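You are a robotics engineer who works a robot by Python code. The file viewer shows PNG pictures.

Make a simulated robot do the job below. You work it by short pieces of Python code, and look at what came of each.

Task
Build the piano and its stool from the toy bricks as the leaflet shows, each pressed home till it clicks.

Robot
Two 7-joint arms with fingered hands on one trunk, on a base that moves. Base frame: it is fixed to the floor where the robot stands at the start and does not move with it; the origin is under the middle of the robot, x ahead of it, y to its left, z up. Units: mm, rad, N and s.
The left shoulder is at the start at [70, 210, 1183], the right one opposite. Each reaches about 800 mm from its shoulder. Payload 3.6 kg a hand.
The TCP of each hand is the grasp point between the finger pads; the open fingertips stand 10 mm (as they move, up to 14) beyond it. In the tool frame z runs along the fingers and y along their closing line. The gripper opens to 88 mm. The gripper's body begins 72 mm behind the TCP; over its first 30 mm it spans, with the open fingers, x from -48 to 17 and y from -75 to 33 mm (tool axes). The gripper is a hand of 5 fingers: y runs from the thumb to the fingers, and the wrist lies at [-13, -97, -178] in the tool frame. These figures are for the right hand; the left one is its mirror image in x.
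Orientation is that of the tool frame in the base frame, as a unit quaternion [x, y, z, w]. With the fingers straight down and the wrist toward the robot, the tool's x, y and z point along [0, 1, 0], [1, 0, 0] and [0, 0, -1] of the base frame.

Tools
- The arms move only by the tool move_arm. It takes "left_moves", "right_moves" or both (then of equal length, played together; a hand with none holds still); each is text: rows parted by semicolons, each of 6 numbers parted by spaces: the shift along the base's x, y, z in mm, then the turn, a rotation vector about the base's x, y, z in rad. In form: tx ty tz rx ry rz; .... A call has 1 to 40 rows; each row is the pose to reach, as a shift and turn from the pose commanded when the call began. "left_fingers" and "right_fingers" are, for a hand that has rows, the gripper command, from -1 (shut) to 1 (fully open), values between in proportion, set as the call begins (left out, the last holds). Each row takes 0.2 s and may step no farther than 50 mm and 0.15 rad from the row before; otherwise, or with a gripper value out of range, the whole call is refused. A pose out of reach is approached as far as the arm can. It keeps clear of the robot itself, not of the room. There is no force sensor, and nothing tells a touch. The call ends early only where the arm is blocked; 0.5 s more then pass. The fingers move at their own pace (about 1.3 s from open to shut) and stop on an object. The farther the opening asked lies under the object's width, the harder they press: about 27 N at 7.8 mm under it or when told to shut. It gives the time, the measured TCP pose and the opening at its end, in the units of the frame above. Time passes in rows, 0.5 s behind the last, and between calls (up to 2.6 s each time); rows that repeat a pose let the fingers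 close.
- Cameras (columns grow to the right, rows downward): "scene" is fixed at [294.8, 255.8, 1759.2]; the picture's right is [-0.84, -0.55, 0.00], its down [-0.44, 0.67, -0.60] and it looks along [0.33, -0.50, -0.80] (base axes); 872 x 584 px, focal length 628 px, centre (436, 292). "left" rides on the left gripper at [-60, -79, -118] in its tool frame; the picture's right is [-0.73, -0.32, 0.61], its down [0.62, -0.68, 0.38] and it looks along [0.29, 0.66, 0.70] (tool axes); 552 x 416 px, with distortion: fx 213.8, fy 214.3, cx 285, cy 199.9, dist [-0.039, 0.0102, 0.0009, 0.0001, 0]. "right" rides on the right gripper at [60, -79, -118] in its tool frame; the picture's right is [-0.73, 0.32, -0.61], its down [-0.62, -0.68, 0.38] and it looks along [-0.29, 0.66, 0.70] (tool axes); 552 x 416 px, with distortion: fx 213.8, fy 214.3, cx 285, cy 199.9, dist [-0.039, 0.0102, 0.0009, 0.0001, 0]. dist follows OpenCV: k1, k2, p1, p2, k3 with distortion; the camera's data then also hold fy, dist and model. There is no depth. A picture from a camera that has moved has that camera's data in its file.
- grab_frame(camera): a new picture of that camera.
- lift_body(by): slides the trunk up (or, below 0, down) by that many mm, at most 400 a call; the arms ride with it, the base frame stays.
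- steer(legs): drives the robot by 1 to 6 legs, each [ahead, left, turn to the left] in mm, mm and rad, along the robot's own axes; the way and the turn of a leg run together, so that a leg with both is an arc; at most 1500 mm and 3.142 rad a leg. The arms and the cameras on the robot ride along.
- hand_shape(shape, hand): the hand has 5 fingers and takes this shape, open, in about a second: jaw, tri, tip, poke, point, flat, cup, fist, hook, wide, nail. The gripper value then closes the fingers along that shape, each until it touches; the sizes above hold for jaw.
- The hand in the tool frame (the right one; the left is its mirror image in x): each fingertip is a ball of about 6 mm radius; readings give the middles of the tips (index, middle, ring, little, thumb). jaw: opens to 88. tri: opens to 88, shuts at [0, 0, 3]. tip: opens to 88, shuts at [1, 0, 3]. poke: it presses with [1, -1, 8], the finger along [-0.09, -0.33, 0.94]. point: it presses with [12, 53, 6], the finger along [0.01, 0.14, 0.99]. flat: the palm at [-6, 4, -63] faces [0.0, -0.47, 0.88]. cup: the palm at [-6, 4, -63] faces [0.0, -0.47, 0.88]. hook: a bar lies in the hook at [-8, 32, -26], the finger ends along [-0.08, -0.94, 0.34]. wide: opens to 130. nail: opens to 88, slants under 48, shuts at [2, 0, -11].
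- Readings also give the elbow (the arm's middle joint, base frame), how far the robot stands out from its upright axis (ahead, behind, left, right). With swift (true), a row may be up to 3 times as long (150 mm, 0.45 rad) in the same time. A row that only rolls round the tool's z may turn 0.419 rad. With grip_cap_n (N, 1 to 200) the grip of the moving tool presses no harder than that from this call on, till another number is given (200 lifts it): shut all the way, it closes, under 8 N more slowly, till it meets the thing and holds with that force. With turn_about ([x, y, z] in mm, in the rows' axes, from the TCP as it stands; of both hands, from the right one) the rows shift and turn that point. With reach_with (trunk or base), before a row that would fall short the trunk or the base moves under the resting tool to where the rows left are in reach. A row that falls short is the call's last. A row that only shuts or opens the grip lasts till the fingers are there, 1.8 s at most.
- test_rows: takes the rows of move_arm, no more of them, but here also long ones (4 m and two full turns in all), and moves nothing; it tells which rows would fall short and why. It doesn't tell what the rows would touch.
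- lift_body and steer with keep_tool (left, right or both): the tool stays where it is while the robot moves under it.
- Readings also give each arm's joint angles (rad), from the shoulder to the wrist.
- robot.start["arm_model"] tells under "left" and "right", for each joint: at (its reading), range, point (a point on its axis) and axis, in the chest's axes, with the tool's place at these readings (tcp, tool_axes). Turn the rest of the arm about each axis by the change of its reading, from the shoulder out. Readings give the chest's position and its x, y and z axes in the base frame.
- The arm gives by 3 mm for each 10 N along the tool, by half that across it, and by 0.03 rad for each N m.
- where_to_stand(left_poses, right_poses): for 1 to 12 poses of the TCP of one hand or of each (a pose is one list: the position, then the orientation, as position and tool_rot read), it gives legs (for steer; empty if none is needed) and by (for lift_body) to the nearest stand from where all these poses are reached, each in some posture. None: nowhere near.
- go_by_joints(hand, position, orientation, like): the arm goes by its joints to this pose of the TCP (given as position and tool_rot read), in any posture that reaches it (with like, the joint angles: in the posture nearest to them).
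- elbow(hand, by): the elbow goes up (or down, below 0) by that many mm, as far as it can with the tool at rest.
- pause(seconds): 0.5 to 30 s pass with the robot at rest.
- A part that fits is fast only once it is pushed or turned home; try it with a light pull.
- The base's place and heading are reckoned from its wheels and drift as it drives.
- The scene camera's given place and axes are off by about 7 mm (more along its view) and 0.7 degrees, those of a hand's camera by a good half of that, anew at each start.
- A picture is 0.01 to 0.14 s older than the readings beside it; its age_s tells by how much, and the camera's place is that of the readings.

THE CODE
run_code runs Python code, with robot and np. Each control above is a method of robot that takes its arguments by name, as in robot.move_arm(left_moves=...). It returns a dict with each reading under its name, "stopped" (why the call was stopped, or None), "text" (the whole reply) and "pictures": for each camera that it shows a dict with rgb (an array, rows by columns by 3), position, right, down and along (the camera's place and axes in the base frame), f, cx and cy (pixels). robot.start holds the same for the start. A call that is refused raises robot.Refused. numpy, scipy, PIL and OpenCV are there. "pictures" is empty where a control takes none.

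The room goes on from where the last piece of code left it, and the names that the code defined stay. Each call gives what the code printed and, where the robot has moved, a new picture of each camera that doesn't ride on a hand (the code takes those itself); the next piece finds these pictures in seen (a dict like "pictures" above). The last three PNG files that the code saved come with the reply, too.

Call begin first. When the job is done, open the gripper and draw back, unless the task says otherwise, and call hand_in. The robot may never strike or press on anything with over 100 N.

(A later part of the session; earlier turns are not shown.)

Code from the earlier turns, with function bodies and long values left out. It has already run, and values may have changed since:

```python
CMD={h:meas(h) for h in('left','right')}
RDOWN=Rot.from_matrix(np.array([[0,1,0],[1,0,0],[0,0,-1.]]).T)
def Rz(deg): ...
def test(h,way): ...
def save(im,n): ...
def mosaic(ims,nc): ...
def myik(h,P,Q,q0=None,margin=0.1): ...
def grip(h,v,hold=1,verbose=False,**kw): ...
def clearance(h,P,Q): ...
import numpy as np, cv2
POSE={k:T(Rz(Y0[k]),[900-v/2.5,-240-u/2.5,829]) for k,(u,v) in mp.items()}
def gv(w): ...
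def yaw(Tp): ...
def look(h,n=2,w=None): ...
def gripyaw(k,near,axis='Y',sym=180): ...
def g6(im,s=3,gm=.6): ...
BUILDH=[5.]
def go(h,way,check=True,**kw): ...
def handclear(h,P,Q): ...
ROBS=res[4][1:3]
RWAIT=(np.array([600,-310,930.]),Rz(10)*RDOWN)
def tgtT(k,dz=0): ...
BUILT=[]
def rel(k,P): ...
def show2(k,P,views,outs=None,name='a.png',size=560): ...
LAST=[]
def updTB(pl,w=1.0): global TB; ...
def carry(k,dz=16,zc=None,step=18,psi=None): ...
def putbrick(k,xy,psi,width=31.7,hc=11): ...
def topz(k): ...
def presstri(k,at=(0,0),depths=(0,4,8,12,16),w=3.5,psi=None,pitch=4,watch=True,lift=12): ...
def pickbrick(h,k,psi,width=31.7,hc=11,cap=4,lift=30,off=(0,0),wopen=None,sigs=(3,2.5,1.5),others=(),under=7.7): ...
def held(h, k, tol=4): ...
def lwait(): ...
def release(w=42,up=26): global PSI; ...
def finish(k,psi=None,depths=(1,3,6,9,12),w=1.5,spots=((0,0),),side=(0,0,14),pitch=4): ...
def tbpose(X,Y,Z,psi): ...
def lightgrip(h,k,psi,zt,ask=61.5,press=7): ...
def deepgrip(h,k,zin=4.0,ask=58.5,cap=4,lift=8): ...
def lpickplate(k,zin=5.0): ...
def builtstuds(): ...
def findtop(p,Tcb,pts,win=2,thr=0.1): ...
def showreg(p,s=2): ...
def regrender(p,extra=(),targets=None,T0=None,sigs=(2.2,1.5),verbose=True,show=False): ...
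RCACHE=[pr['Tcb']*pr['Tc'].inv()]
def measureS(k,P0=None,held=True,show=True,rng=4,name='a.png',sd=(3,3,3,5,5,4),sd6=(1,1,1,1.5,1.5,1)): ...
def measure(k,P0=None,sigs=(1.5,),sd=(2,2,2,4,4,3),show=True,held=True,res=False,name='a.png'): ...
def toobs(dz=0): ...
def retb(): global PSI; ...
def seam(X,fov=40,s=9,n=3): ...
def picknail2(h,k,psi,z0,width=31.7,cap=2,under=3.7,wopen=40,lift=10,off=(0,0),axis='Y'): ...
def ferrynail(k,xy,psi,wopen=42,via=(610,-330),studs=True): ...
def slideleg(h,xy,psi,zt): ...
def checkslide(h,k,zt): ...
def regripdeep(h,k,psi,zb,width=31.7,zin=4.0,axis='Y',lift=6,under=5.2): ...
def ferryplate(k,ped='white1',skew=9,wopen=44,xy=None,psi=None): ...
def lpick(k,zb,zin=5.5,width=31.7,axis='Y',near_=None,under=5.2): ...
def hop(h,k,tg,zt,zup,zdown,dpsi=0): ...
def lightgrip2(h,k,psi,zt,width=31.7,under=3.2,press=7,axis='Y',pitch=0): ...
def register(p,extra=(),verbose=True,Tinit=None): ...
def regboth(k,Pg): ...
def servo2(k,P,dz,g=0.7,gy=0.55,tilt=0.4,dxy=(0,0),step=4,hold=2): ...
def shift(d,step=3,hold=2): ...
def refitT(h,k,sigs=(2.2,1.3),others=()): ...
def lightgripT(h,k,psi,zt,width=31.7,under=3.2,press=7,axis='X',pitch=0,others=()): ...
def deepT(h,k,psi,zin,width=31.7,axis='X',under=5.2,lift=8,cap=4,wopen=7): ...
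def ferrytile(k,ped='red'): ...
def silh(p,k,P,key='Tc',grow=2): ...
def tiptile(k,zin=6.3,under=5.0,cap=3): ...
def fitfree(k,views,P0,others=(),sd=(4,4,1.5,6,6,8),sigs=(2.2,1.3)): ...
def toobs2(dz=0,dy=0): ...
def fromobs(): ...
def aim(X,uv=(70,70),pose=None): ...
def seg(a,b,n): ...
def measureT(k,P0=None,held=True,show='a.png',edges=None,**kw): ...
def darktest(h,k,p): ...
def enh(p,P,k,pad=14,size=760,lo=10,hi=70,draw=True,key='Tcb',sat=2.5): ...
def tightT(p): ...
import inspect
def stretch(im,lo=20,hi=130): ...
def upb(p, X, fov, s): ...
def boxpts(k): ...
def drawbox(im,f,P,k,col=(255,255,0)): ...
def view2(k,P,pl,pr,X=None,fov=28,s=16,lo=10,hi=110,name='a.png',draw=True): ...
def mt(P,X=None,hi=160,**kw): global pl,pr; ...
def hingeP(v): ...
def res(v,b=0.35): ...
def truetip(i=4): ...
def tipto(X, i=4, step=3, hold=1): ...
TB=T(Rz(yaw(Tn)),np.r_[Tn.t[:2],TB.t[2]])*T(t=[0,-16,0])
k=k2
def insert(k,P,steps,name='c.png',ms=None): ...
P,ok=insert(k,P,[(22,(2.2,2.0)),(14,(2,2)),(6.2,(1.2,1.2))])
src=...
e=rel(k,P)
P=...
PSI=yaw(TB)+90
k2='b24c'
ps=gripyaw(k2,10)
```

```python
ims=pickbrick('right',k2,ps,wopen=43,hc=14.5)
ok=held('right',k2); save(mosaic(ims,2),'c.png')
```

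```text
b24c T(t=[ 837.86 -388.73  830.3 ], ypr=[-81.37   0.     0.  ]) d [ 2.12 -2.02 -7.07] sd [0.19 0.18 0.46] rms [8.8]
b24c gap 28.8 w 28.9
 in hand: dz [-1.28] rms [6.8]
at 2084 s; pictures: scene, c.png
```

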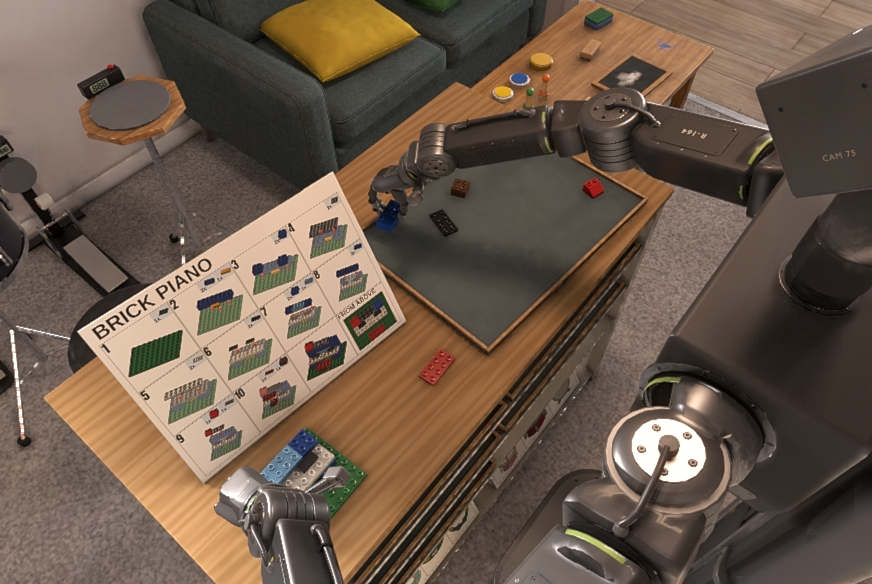

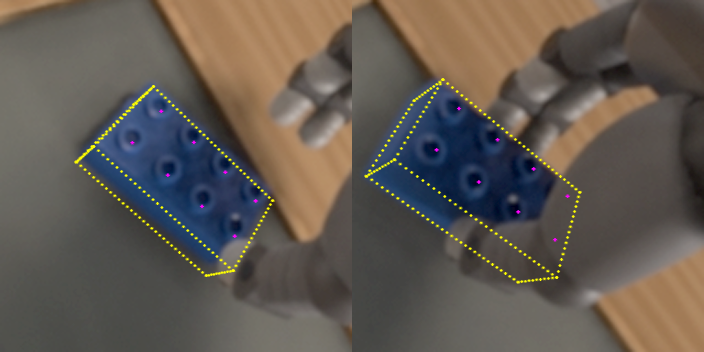

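```python
for dz in(30,48,68): print(dz,clearance('right',ROBS[0]+[0,0,dz],ROBS[1]),myik('right',ROBS[0]+[0,0,dz],ROBS[1]) is not None)
putbrick(k2,np.array([605,-85.]),PSI,hc=14.5); print(POSE[k2])
go('right',[(np.r_[CMD['right'][0][:2],900],None),RWAIT],step=35,verbose=False)
k=k2
ims=pickbrick('left',k,gripyaw(k,PSI),hc=11)
ok=held('left',k); save(mosaic(ims,2),'e.png')
if ok:
    carry(k,16,psi=PSI); toobs(48)
    P=measureS(k,name='b.png')
```

```text
30 (37, 70) True
48 (46, 88) True
68 (56, 108) True
carried: gap 28.8
T(t=[605.  -85.  821.8], ypr=[-93.54   0.     0.  ])
b24c T(t=[603.81 -83.22 821.8 ], ypr=[-92.55   0.     0.  ]) d [-1.19  1.78  0.99] sd [0.07 0.09 0.16] rms [5.5]
b24c gap 28.2 w 28.8
 in hand: dz [-1.22] rms [6.9]
b24c studs [ 0.21 -0.08 17.05  0.19  0.04  0.04] render [ 0.3   0.23 16.24 -0.89 -1.21 -1.05] studs at that z [ 0.72 -0.09 -0.8 ] n 48 20 cmd-true [ 0.08 -0.02 -1.35]
at 2117 s; pictures: scene, e.png, b.png
```

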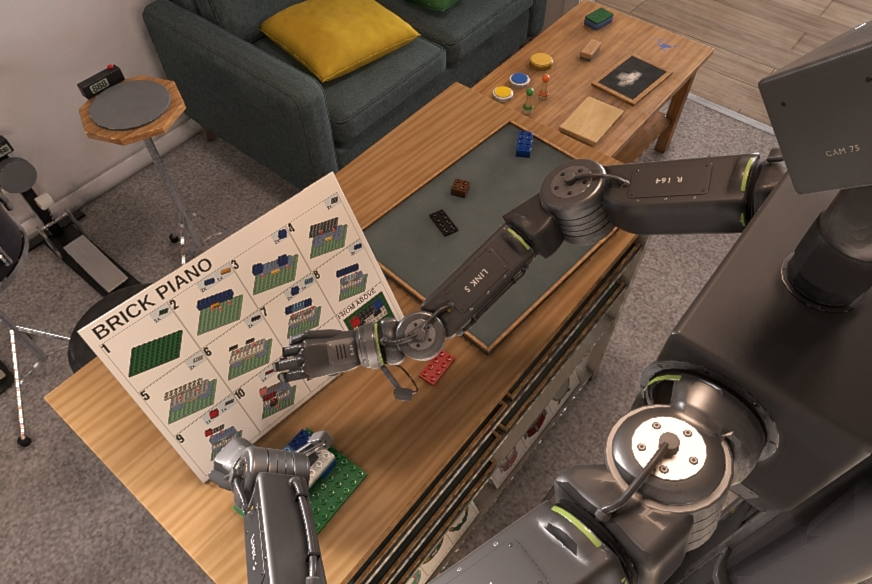

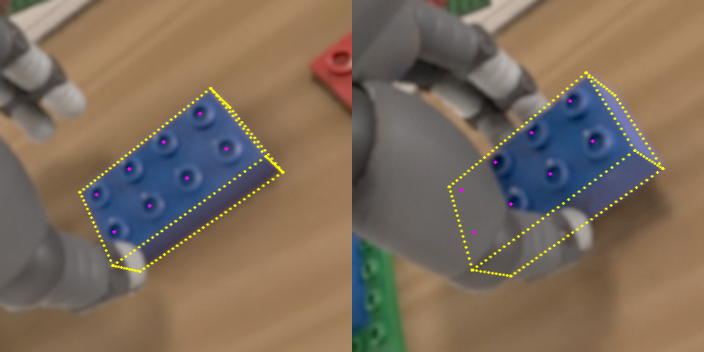

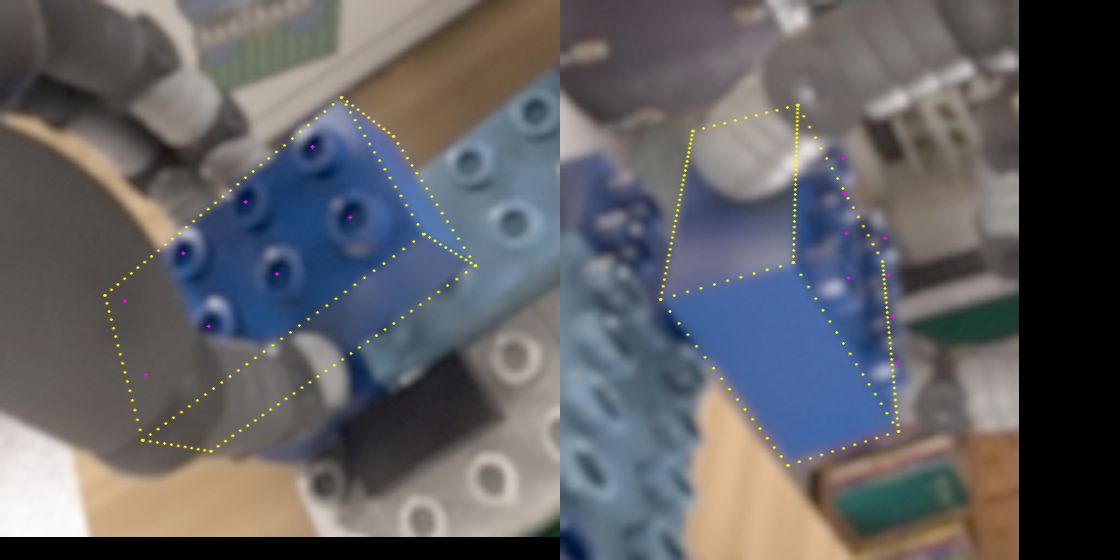

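```python
P,ok=insert(k,P,[(10,(0,0)),(6.0,(0,0))]); print(ok)
```

```text
b24c studs [-0.68 -1.11 10.65 -1.55  1.72  0.93] render [-1.12 -0.07 10.03  0.1   0.94  0.6 ] studs at that z [-0.53  0.08  0.27] n 47 18 cmd-true [ 0.72 -0.11 -1.23]
b24c studs [ 0.04 -1.05  6.23 -0.88  2.21  1.26] render [-0.51 -0.66  5.62 -0.69  1.71  1.05] studs at that z [ 0.06 -0.59  1.11] n 47 18 cmd-true [ 0.47 -0.1  -0.54]
b24c studs [-0.48 -1.    6.49 -1.04  2.26  0.71] render [-1.04 -0.4   5.55 -0.9   1.65  0.46] studs at that z [-0.5  -0.34  0.48] n 47 18 cmd-true [ 1.13  0.12 -0.57]
b24c studs [ 0.6  -0.83  6.52 -0.92  2.3   0.69] render [ 0.06 -0.24  5.58 -0.8   1.66  0.42] studs at that z [ 0.6  -0.19  0.46] n 47 18 cmd-true [ 0.67  0.33 -0.83]
b24c studs [-0.35 -0.94  4.17 -1.03  1.45  0.82] render [-0.33 -0.88  3.91 -0.89  0.37  0.14] studs at that z [ 0.16 -0.74  0.24] n 47 18 cmd-true [ 0.97  1.1  -1.42]
True
at 2122 s; pictures: scene, c.png
```

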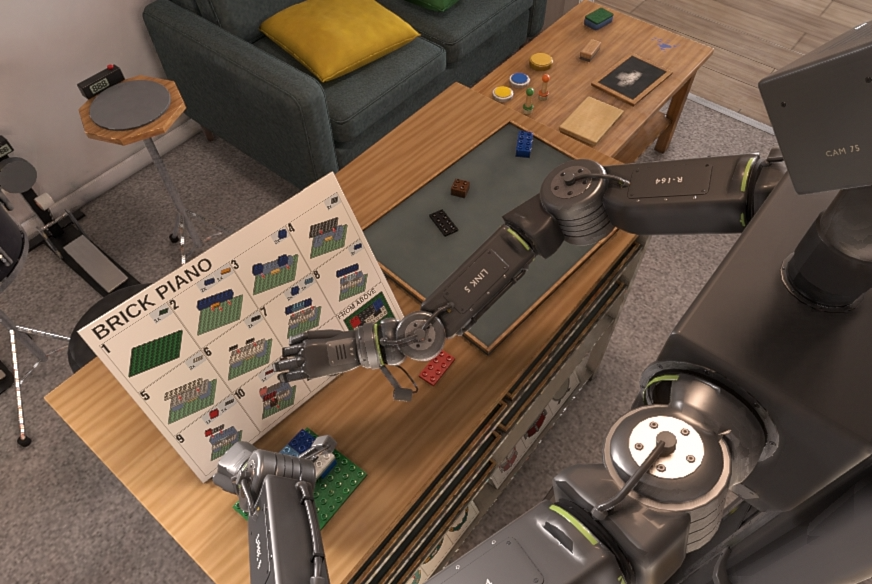

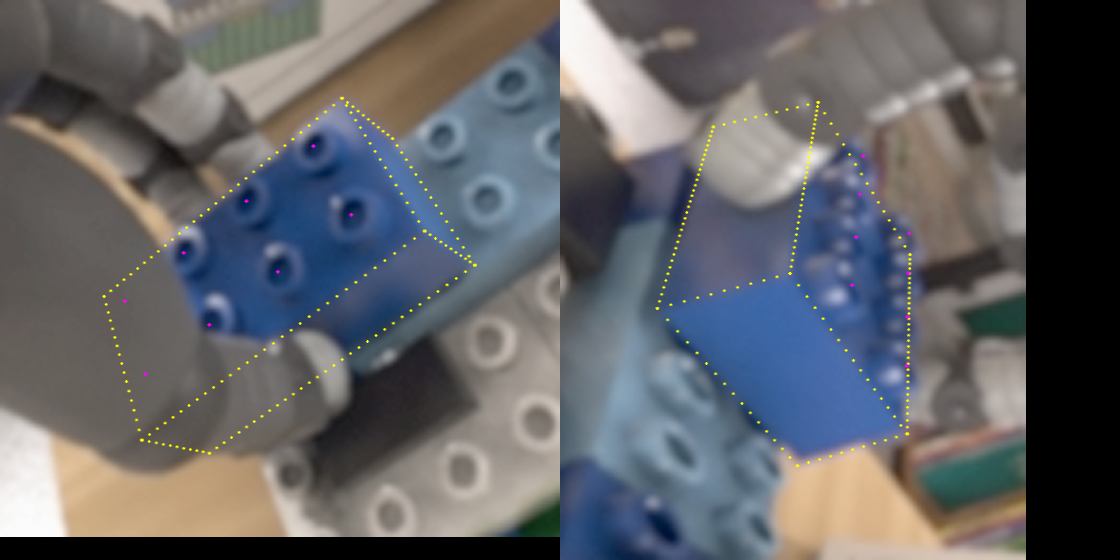

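```python
shift([0,0.6,0],step=1,hold=2); P=measureS(k,show=False)
release(42,26)
P=measureS(k,P0=tgtT(k,3.5),held=False,name='b.png',sd=(1.5,1.5,1,2,2,3)); e=rel(k,P); print(e)
```

```text
b24c studs [-0.23 -0.93  4.28 -0.89  1.21  0.46] render [-0.34 -0.85  3.88 -0.82  0.19  0.16] studs at that z [ 0.19 -0.7   0.03] n 47 18 cmd-true [ 1.16  1.53 -1.04]
b24c studs [-0.5   0.09  3.54  0.5   0.71  0.4 ] render [-0.08 -0.65  3.63 -0.75 -0.44 -0.44] studs at that z [-0.   -0.47  0.04] n 48 18 cmd-true [-0.81 -0.93 -0.98]
[-0.04 -0.56  3.63 -0.75 -0.43 -0.2 ]
at 2126 s; pictures: scene, b.png
```

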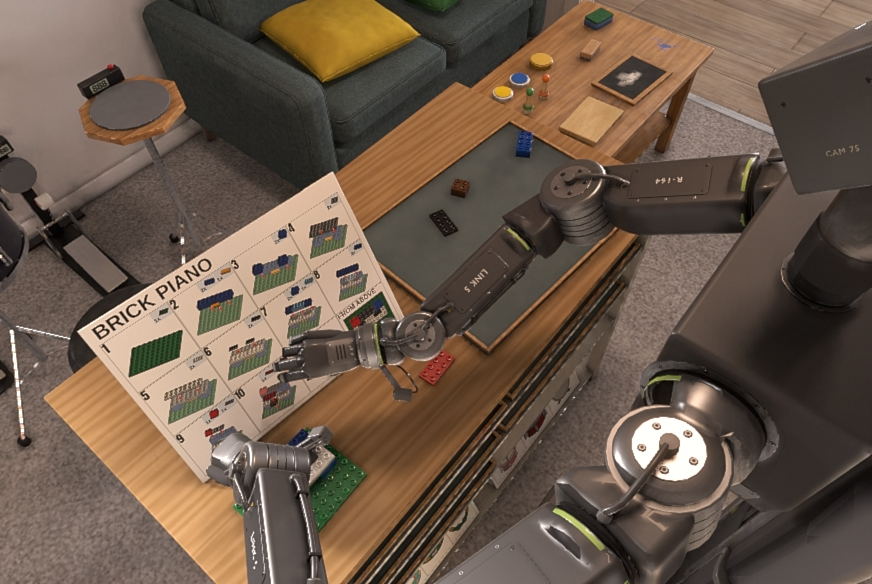

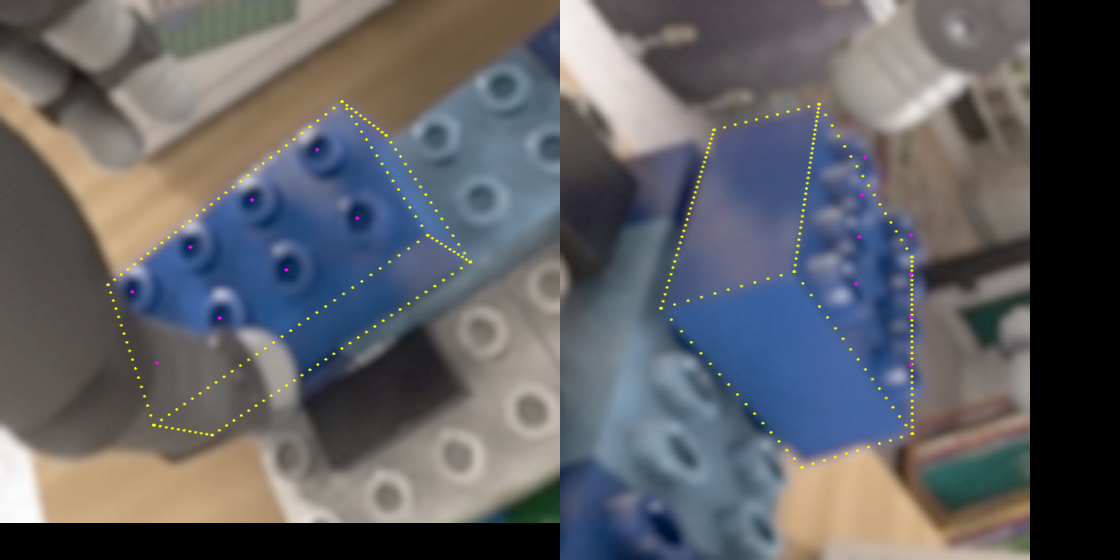

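```python
updTB(LAST[0]); PSI=yaw(TB)+90
Pp,Qp=tbpose(48,96,80,PSI-90); print(handclear('left',Pp,Qp),clearance('left',Pp,Qp),clearance('left',*tbpose(48,96,72,PSI-90)),clearance('left',*tbpose(48,96,90,PSI-45)))
grip('left',gv(1.5),hold=3,grip_cap_n=200)
P=finish(k,PSI-90,depths=(0,3,6,8,10,12))
```

```text
47 (72, 78) (68, 70) (58, 88)
b24c (0, 0) d0: z+1.8 F6 | d3: z+1.5 F15 | d6: z+2.1 F27 | d8: z+0.8 F29 | d10: z-1.8 F27 | d12: z-1.3 F36 | w 2.0 idx [-6.4  5.1  2.4] mid [6.7 6.8 2.9] th [-0.1 -5.6  2.4]
b24c off [-0.16 -0.55  0.05 -0.32 -0.16 -0.24] sd [0.12 0.09 0.12 0.36 0.27 0.17] rms [10.5, 11.8] studs 37 18 cmd-true [ 0.4   0.83 -0.77]
at 2143 s; pictures: scene, e.png, a.png
```

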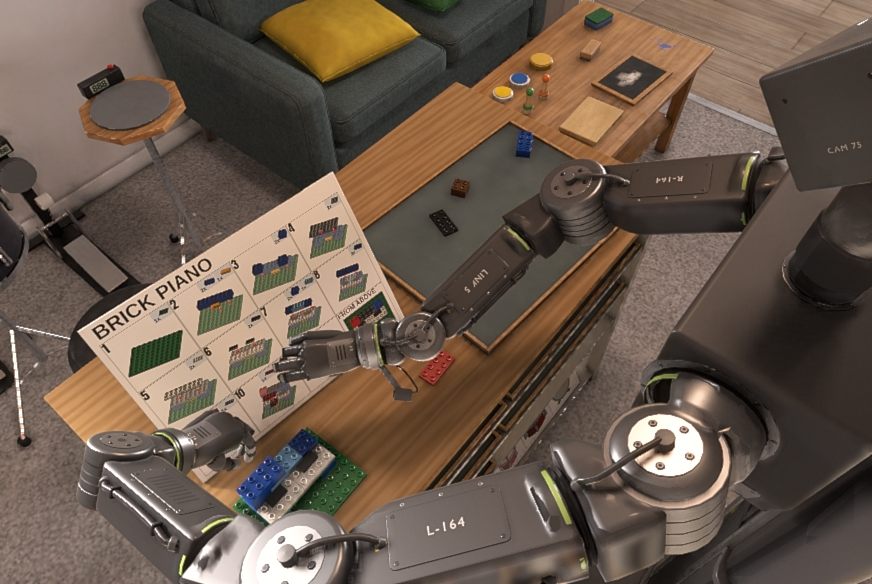

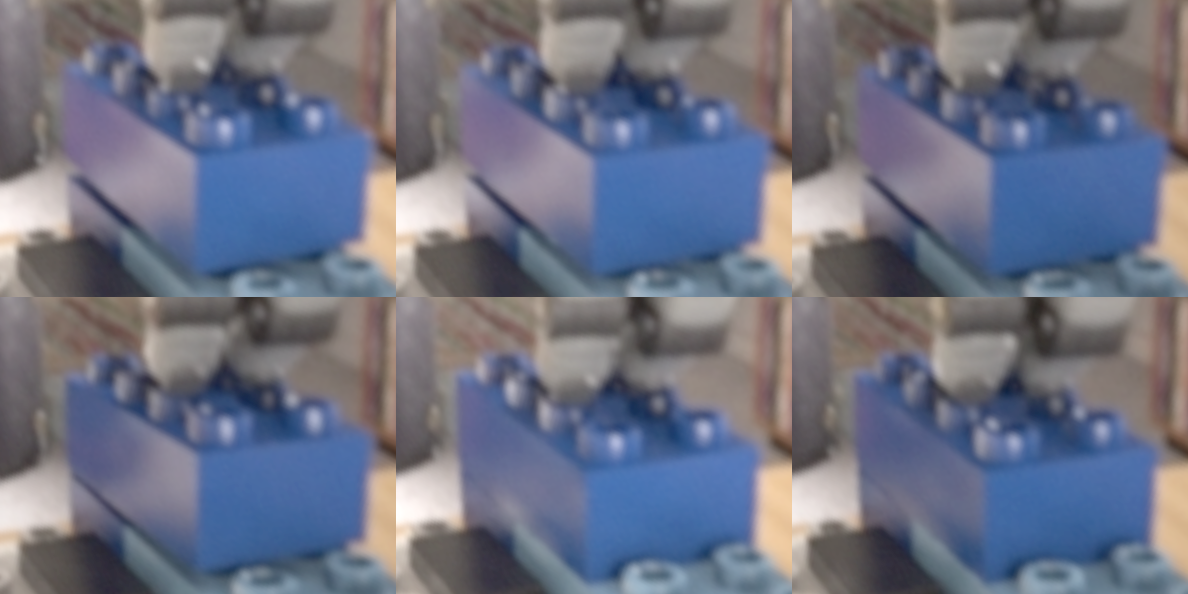

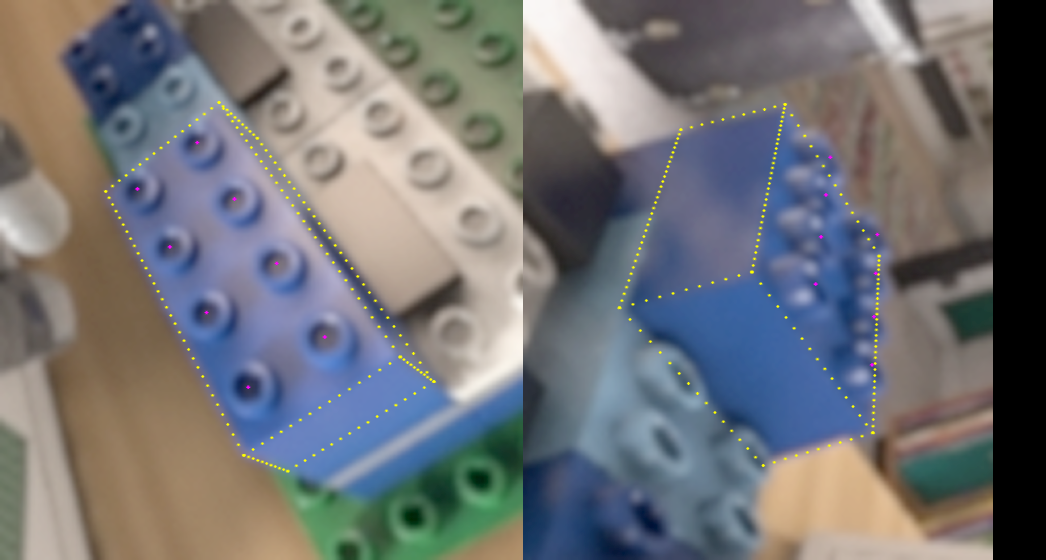

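```python
BUILT.append(k); updTB(LAST[0]); PSI=yaw(TB)+90; BUILDH[0]=68.4; print(TB.t,yaw(TB))
go('left',[(np.r_[CMD['left'][0][:2],945],None),((630,175,945),Rz(PSI)*RDOWN)],step=20,astep=0.12,verbose=False)
fromobs()
k2='b24d'
for ps in(24,-66):
    way=[((660,-520,910),Rz(ps/2)*RDOWN),(np.r_[POSE[k2].t[:2],890],Rz(ps)*RDOWN),(np.r_[POSE[k2].t[:2],842],None),(np.r_[POSE[k2].t[:2],895],None),((600,-300,895),Rz(10)*RDOWN),((605,-85,890),Rz(PSI+(90 if ps<0 else 0))*RDOWN),((605,-85,835),None)]
    print(ps,test('right',way)[:400])
```

```text
[589.06 196.38 828.2 ] -93.9625035151661
24 right hand would fall short: row 2, 3, 4 (row 2: the arm is stretched; short by 20.0 mm and 0.017 rad; another posture of the arm reaches the last pose; with reach_with the robot looks for a place from which the rows are in reach)
right fingertips at the last pose, as now bent (base frame): [[615.0, -79.0, 831.0], [614.0, -93.0, 831.0], [598.0, -106.0, 881.0], [595.0, -116.0, 887.0], [593.0, -84.0
-66 every row is in reach
right fingertips at the last pose, as now bent (base frame): [[598.0, -75.0, 831.0], [612.0, -76.0, 831.0], [625.0, -92.0, 881.0], [635.0, -94.0, 887.0], [604.0, -96.0, 832.0]]
at 2150 s; pictures: scene
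```

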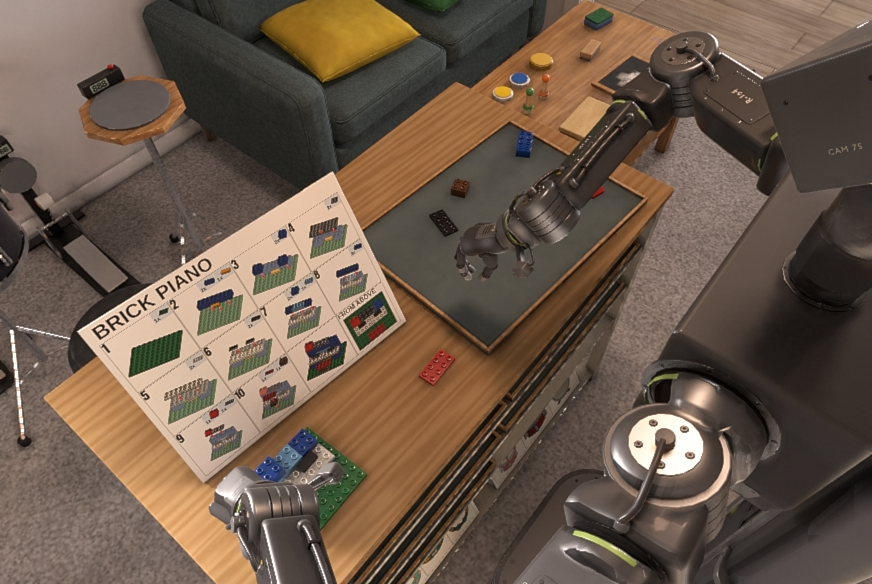

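```python
go('right',[((660,-520,910),Rz(-33)*RDOWN)],step=30,astep=0.12,verbose=False)
ims=pickbrick('right',k2,gripyaw(k2,-66,axis='X'),width=63.7,wopen=76,hc=15)
ok=held('right',k2); save(mosaic(ims,2),'c.png')
```

```text
b24d T(t=[ 732.54 -741.95  830.3 ], ypr=[-66.02   0.     0.  ]) d [-0.66 -0.14  0.31] sd [0.09 0.09 0.2 ] rms [10.3]
b24d gap 60.0 w 62.6
 in hand: dz [-1.55] rms [12.0]
at 2164 s; pictures: scene, c.png
```

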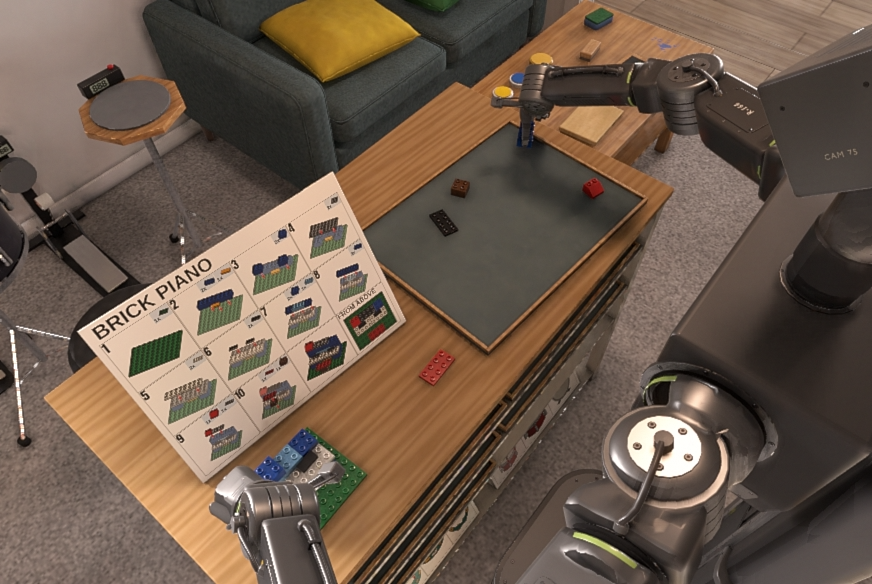

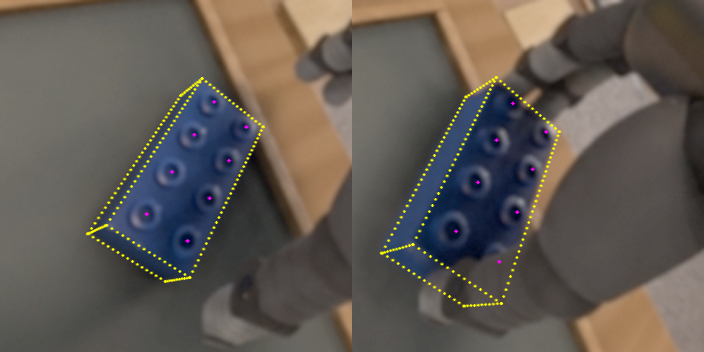

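```python
print(clearance('right',np.array([600,-75,835.]),Rz(PSI+90)*RDOWN),clearance('right',np.array([600,-300,895.]),Rz(10)*RDOWN),clearance('right',np.array([600,-190,895.]),Rz(48)*RDOWN))
putbrick(k2,np.array([600,-72.]),PSI+90,width=63.7,hc=15); print(POSE[k2])
go('right',[(np.r_[CMD['right'][0][:2],900],None),RWAIT],step=35,verbose=False)
k=k2
ims=pickbrick('left',k,gripyaw(k,PSI),hc=11)
ok=held('left',k); save(mosaic(ims,2),'e.png')
if ok:
    carry(k,27,psi=PSI); toobs(48)
    P=measureS(k,name='b.png')
```

```text
(65, 5) (65, 65) (61, 65)
carried: gap 60.0
T(t=[600.  -72.  821.8], ypr=[86.04  0.    0.  ])
b24d T(t=[600.11 -74.11 821.8 ], ypr=[85.01  0.    0.  ]) d [ 0.11 -2.11 -1.03] sd [0.06 0.08 0.15] rms [5.7]
b24d gap 27.5 w 29.2
 in hand: dz [-0.92] rms [8.5]
b24d studs [ 2.14  0.53 28.06  0.91  0.7   0.16] render [ 1.52 -0.19 27.63 -0.97  0.52  0.67] studs at that z [ 2.09 -0.21  0.62] n 45 18 cmd-true [-0.16 -0.5  -0.32]
at 2201 s; pictures: scene, e.png, b.png
```

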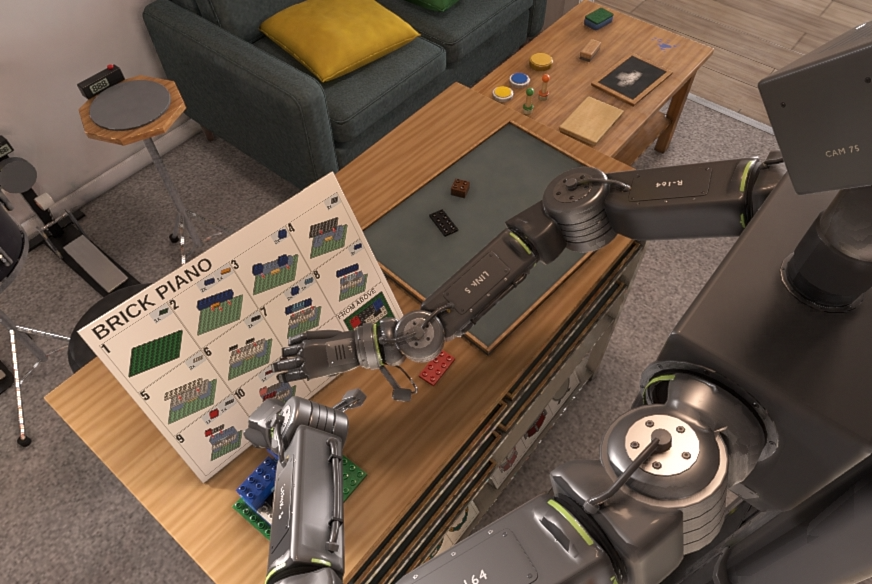

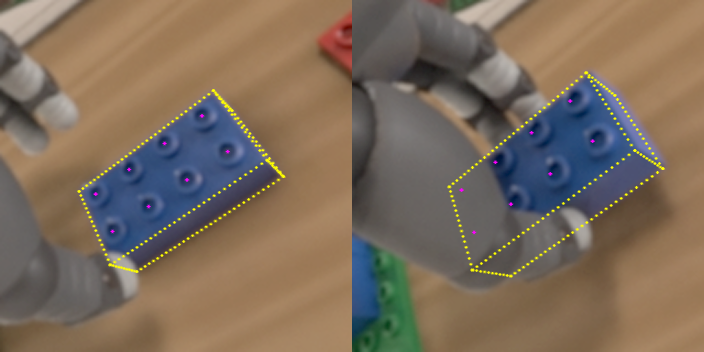

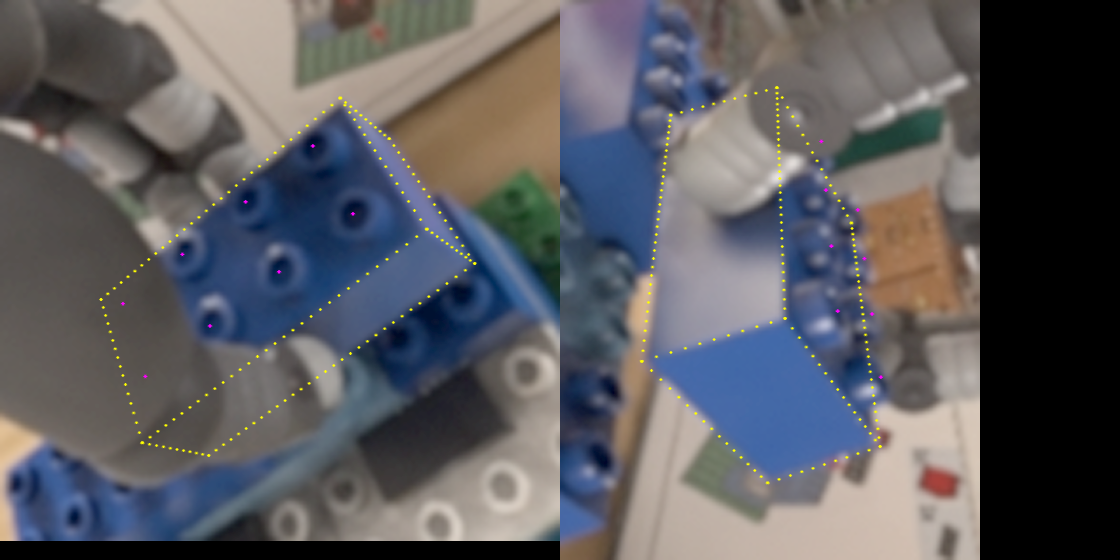

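```python
P,ok=insert(k,P,[(21.5,(2.4,0)),(13,(2,0)),(6.2,(1.2,0))]); print(ok)
```

```text
b24d studs [ 2.61  0.94 22.37  1.9  -0.09 -1.92] render [ 2.17  0.23 21.45 -0.05 -1.17 -1.38] studs at that z [ 2.87  0.43 -1.82] n 44 15 cmd-true [-0.55 -0.78 -0.25]
b24d studs [ 2.86  0.12 13.69  1.83 -1.12  0.43] render [ 1.89 -0.38 12.81  0.34 -1.53  1.43] studs at that z [ 2.8  -0.15  0.78] n 44 10 cmd-true [ 0.1  -0.04 -0.46]
b24d studs [ 2.58  1.04  6.56  2.32 -0.11 -0.05] render [ 1.77 -0.18  6.12 -0.48 -0.    1.08] studs at that z [ 2.4  -0.13  0.75] n 43 10 cmd-true [-0.74 -0.53 -0.08]
b24d studs [ 0.15  0.01  6.64  0.73  0.92 -1.68] render [-0.45 -0.17  5.72 -0.66  0.04 -1.09] studs at that z [ 0.3  -0.18 -1.67] n 44 10 cmd-true [-0.57 -0.   -0.41]
b24d studs [ 0.12 -0.08  6.84  0.51  0.66 -0.53] render [-0.87  0.05  5.58 -0.84  0.15 -0.04] studs at that z [-0.04 -0.02 -0.33] n 43 10 cmd-true [-0.11 -0.23 -0.41]
b24d studs [ 0.14 -0.94  4.89 -0.03  0.94  0.08] render [-0.41 -0.63  4.08 -0.54 -0.03  0.4 ] studs at that z [ 0.38 -0.78 -0.06] n 44 10 cmd-true [-0.47  0.51 -0.76]
True
at 2208 s; pictures: scene, c.png
```

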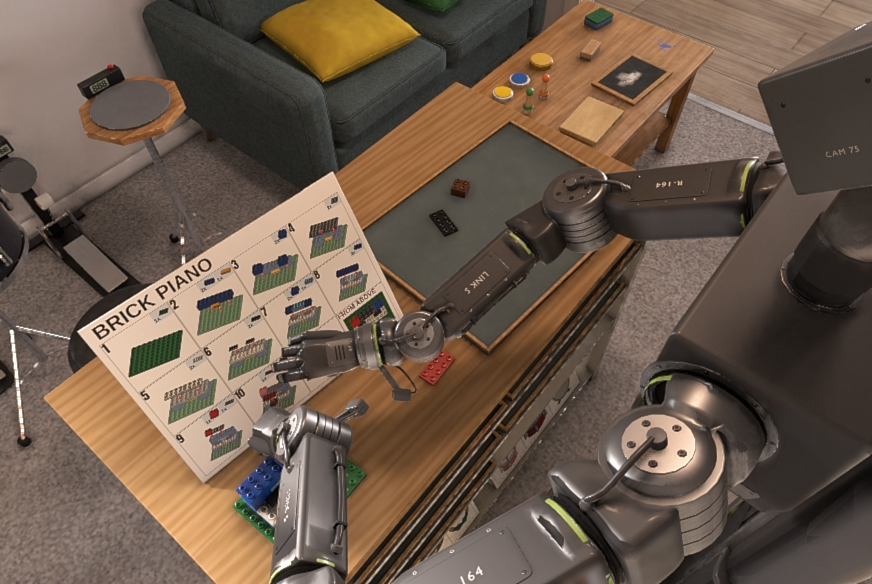

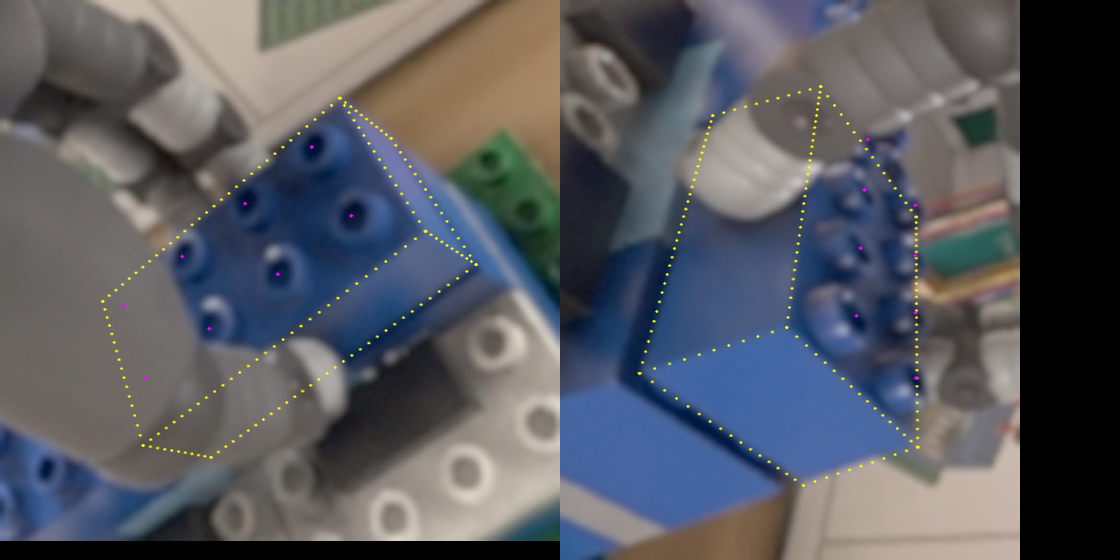

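```python
shift([0,0.7,-0.2],step=1,hold=2); P=measureS(k,show=False)
release(42,26)
P=measureS(k,P0=tgtT(k,3.5),held=False,name='b.png',sd=(1.5,1.5,1,2,2,3)); e=rel(k,P); print(e)
for a in(0,30,60,90): print(handclear('left',*tbpose(112,96,85,PSI-a)),end=' ')
print(handclear('left',*tbpose(112,96,66,PSI-90)),clearance('left',*tbpose(112,96,70,PSI-90)),clearance('left',*tbpose(112,96,85,PSI-45)))
```

```text
b24d studs [ 0.3  -1.02  4.4  -0.66  0.38 -0.03] render [-0.42 -0.58  3.88 -0.61 -0.34  0.46] studs at that z [ 0.5  -0.75 -0.21] n 42 10 cmd-true [-0.34  1.07 -0.95]
b24d studs [-0.39  0.08  4.26  0.86  1.25  0.2 ] render [-0.45 -0.8   4.14 -1.15  0.19  0.43] studs at that z [ 0.09 -0.76 -0.04] n 45 10 cmd-true [ 0.93 -0.27 -0.37]
[-0.18 -0.78  4.14 -1.15  0.19  0.19]
15 6 -4 -5 5 (57, 68) (46, 83)
at 2212 s; pictures: scene, b.png
```

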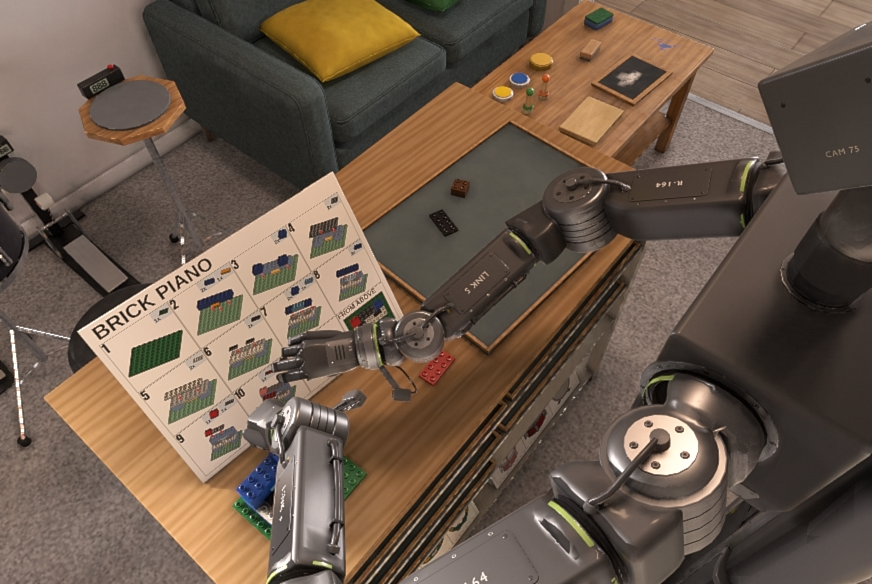

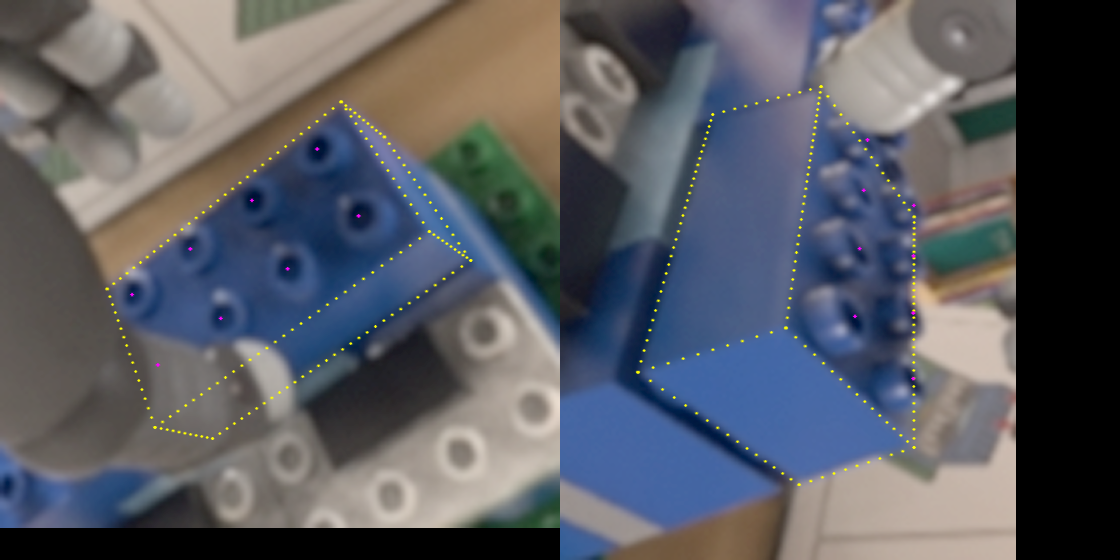

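```python
p=look('right',5); p['Tcb']=LAST[1]['Tcb']
im,f=upb(p,[140,94,48],30,15); im=g6(im,1)
im2=drawbox(drawbox(im.copy(),f,tgtT(k,3.5),k),f,tgtT('b22d'),'b22d',(0,255,0))
save(mosaic([im,im2],2),'c.png')
```

```text
at 2212 s; pictures: c.png
```

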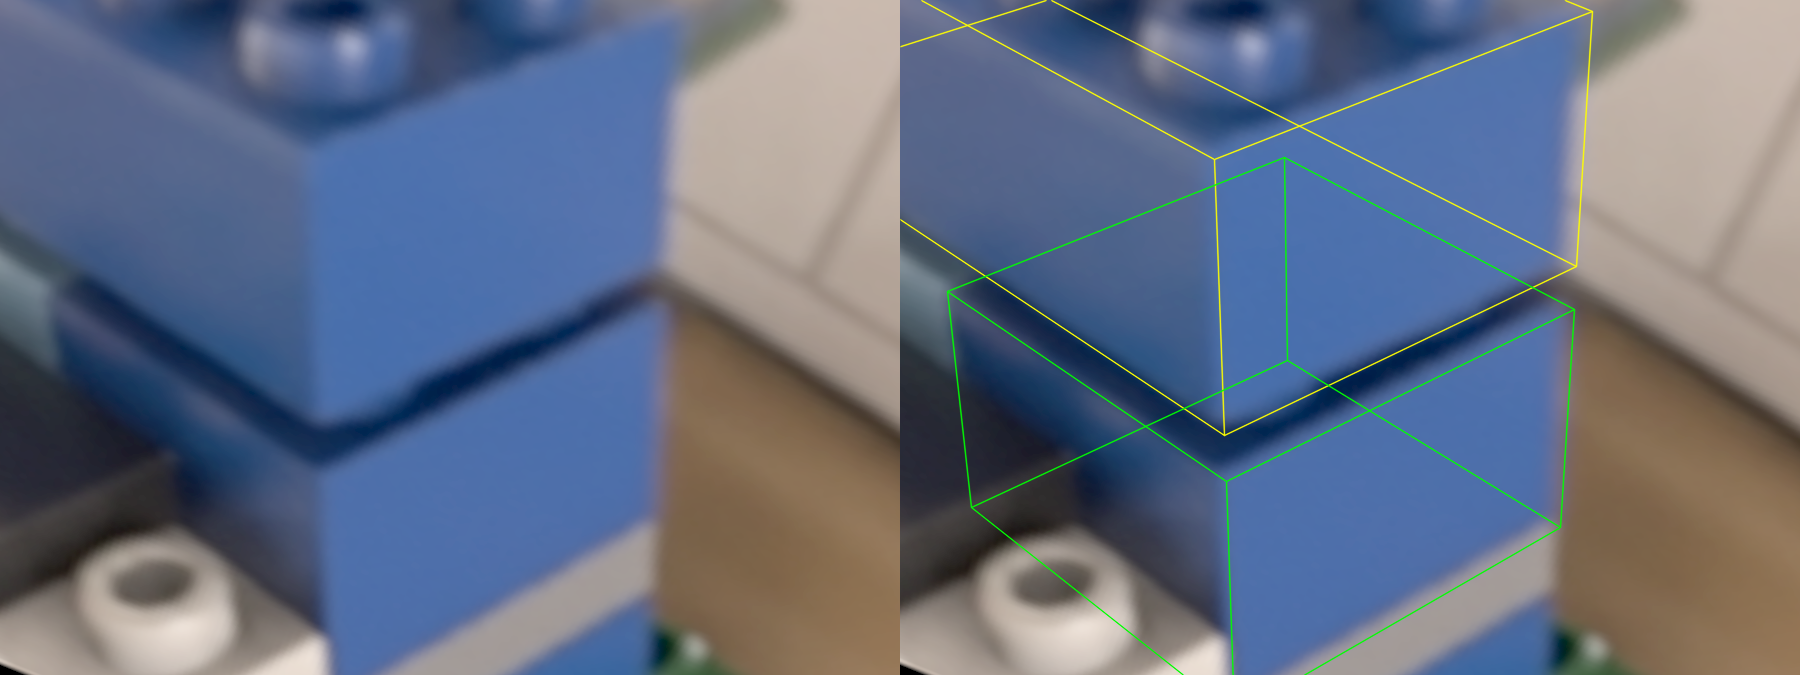

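```python
updTB(LAST[0]); PSI=yaw(TB)+90
go('right',[(CMD['right'][0]+[0,-32,0],None)],step=12,hold=1,verbose=False); RCACHE[:]=[]
print([handclear('left',*tbpose(112,96,85,PSI-a)) for a in(0,30,60,90)],clearance('right',*CMD['right']))
grip('left',gv(1.5),hold=3,grip_cap_n=200)
P=finish(k,PSI-90,depths=(0,3,6,8,10,12),side=(0,0,10))
```

```text
[44, 34, 22, 17] (41, 88)
b24d (0, 0) d0: z+2.6 F9 | d3: z+2.7 F19 | d6: z+1.3 F24 | d8: z+0.1 F27 | d10: z-1.0 F30 | d12: z-0.9 F37 | w 1.3 idx [-7.   7.   4.1] mid [6.6 7.4 3.2] th [ 0.3 -6.2  2. ]
b24d off [-0.71 -0.27  0.6  -1.14  0.33 -0.37] sd [0.1  0.08 0.08 0.28 0.19 0.14] rms [11.4, 12.7] studs 41 9 cmd-true [-0.16 -0.87 -0.55]
at 2229 s; pictures: scene, e.png, a.png
```

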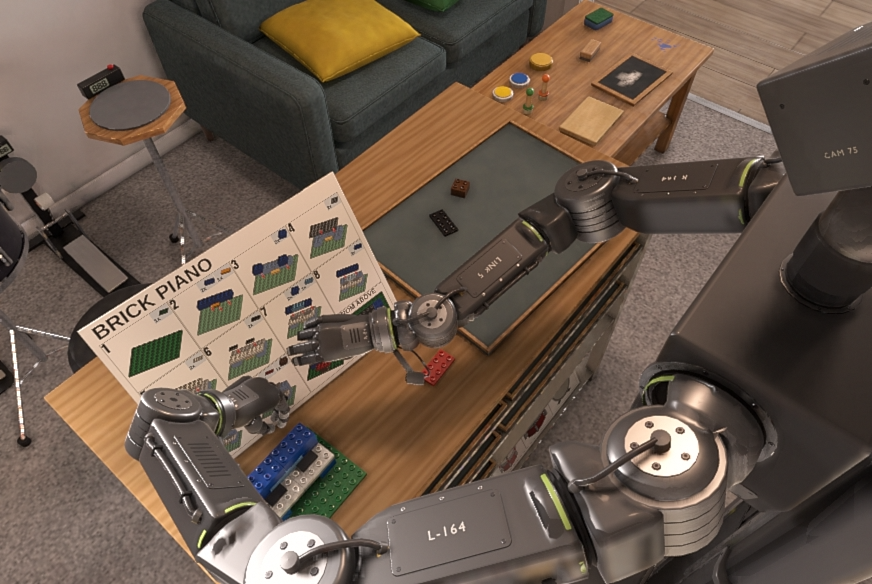

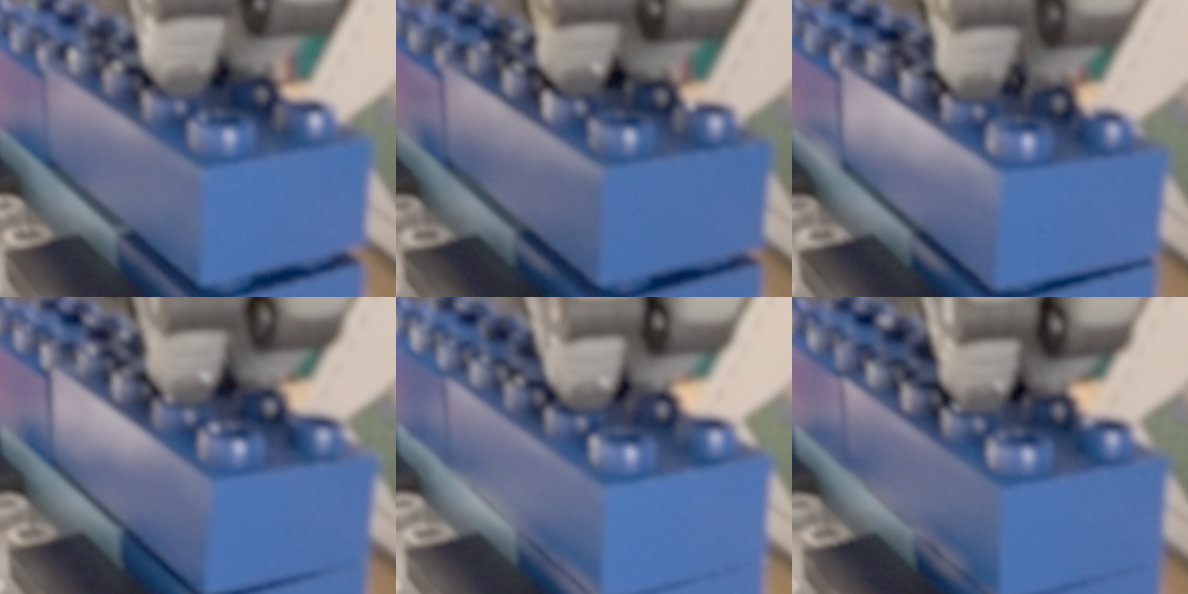

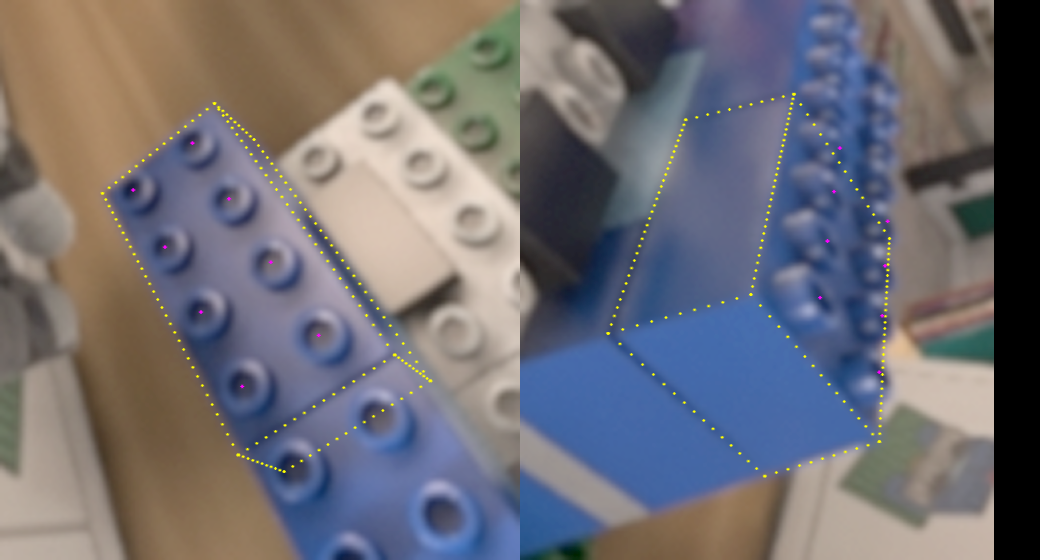

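```python
a=seam((138,90,44),fov=32,s=14,n=6); b=seam((90,80,50),fov=32,s=14,n=6); save(mosaic([a,b],2),'c.png')
```

```text
at 2229 s; pictures: c.png
```

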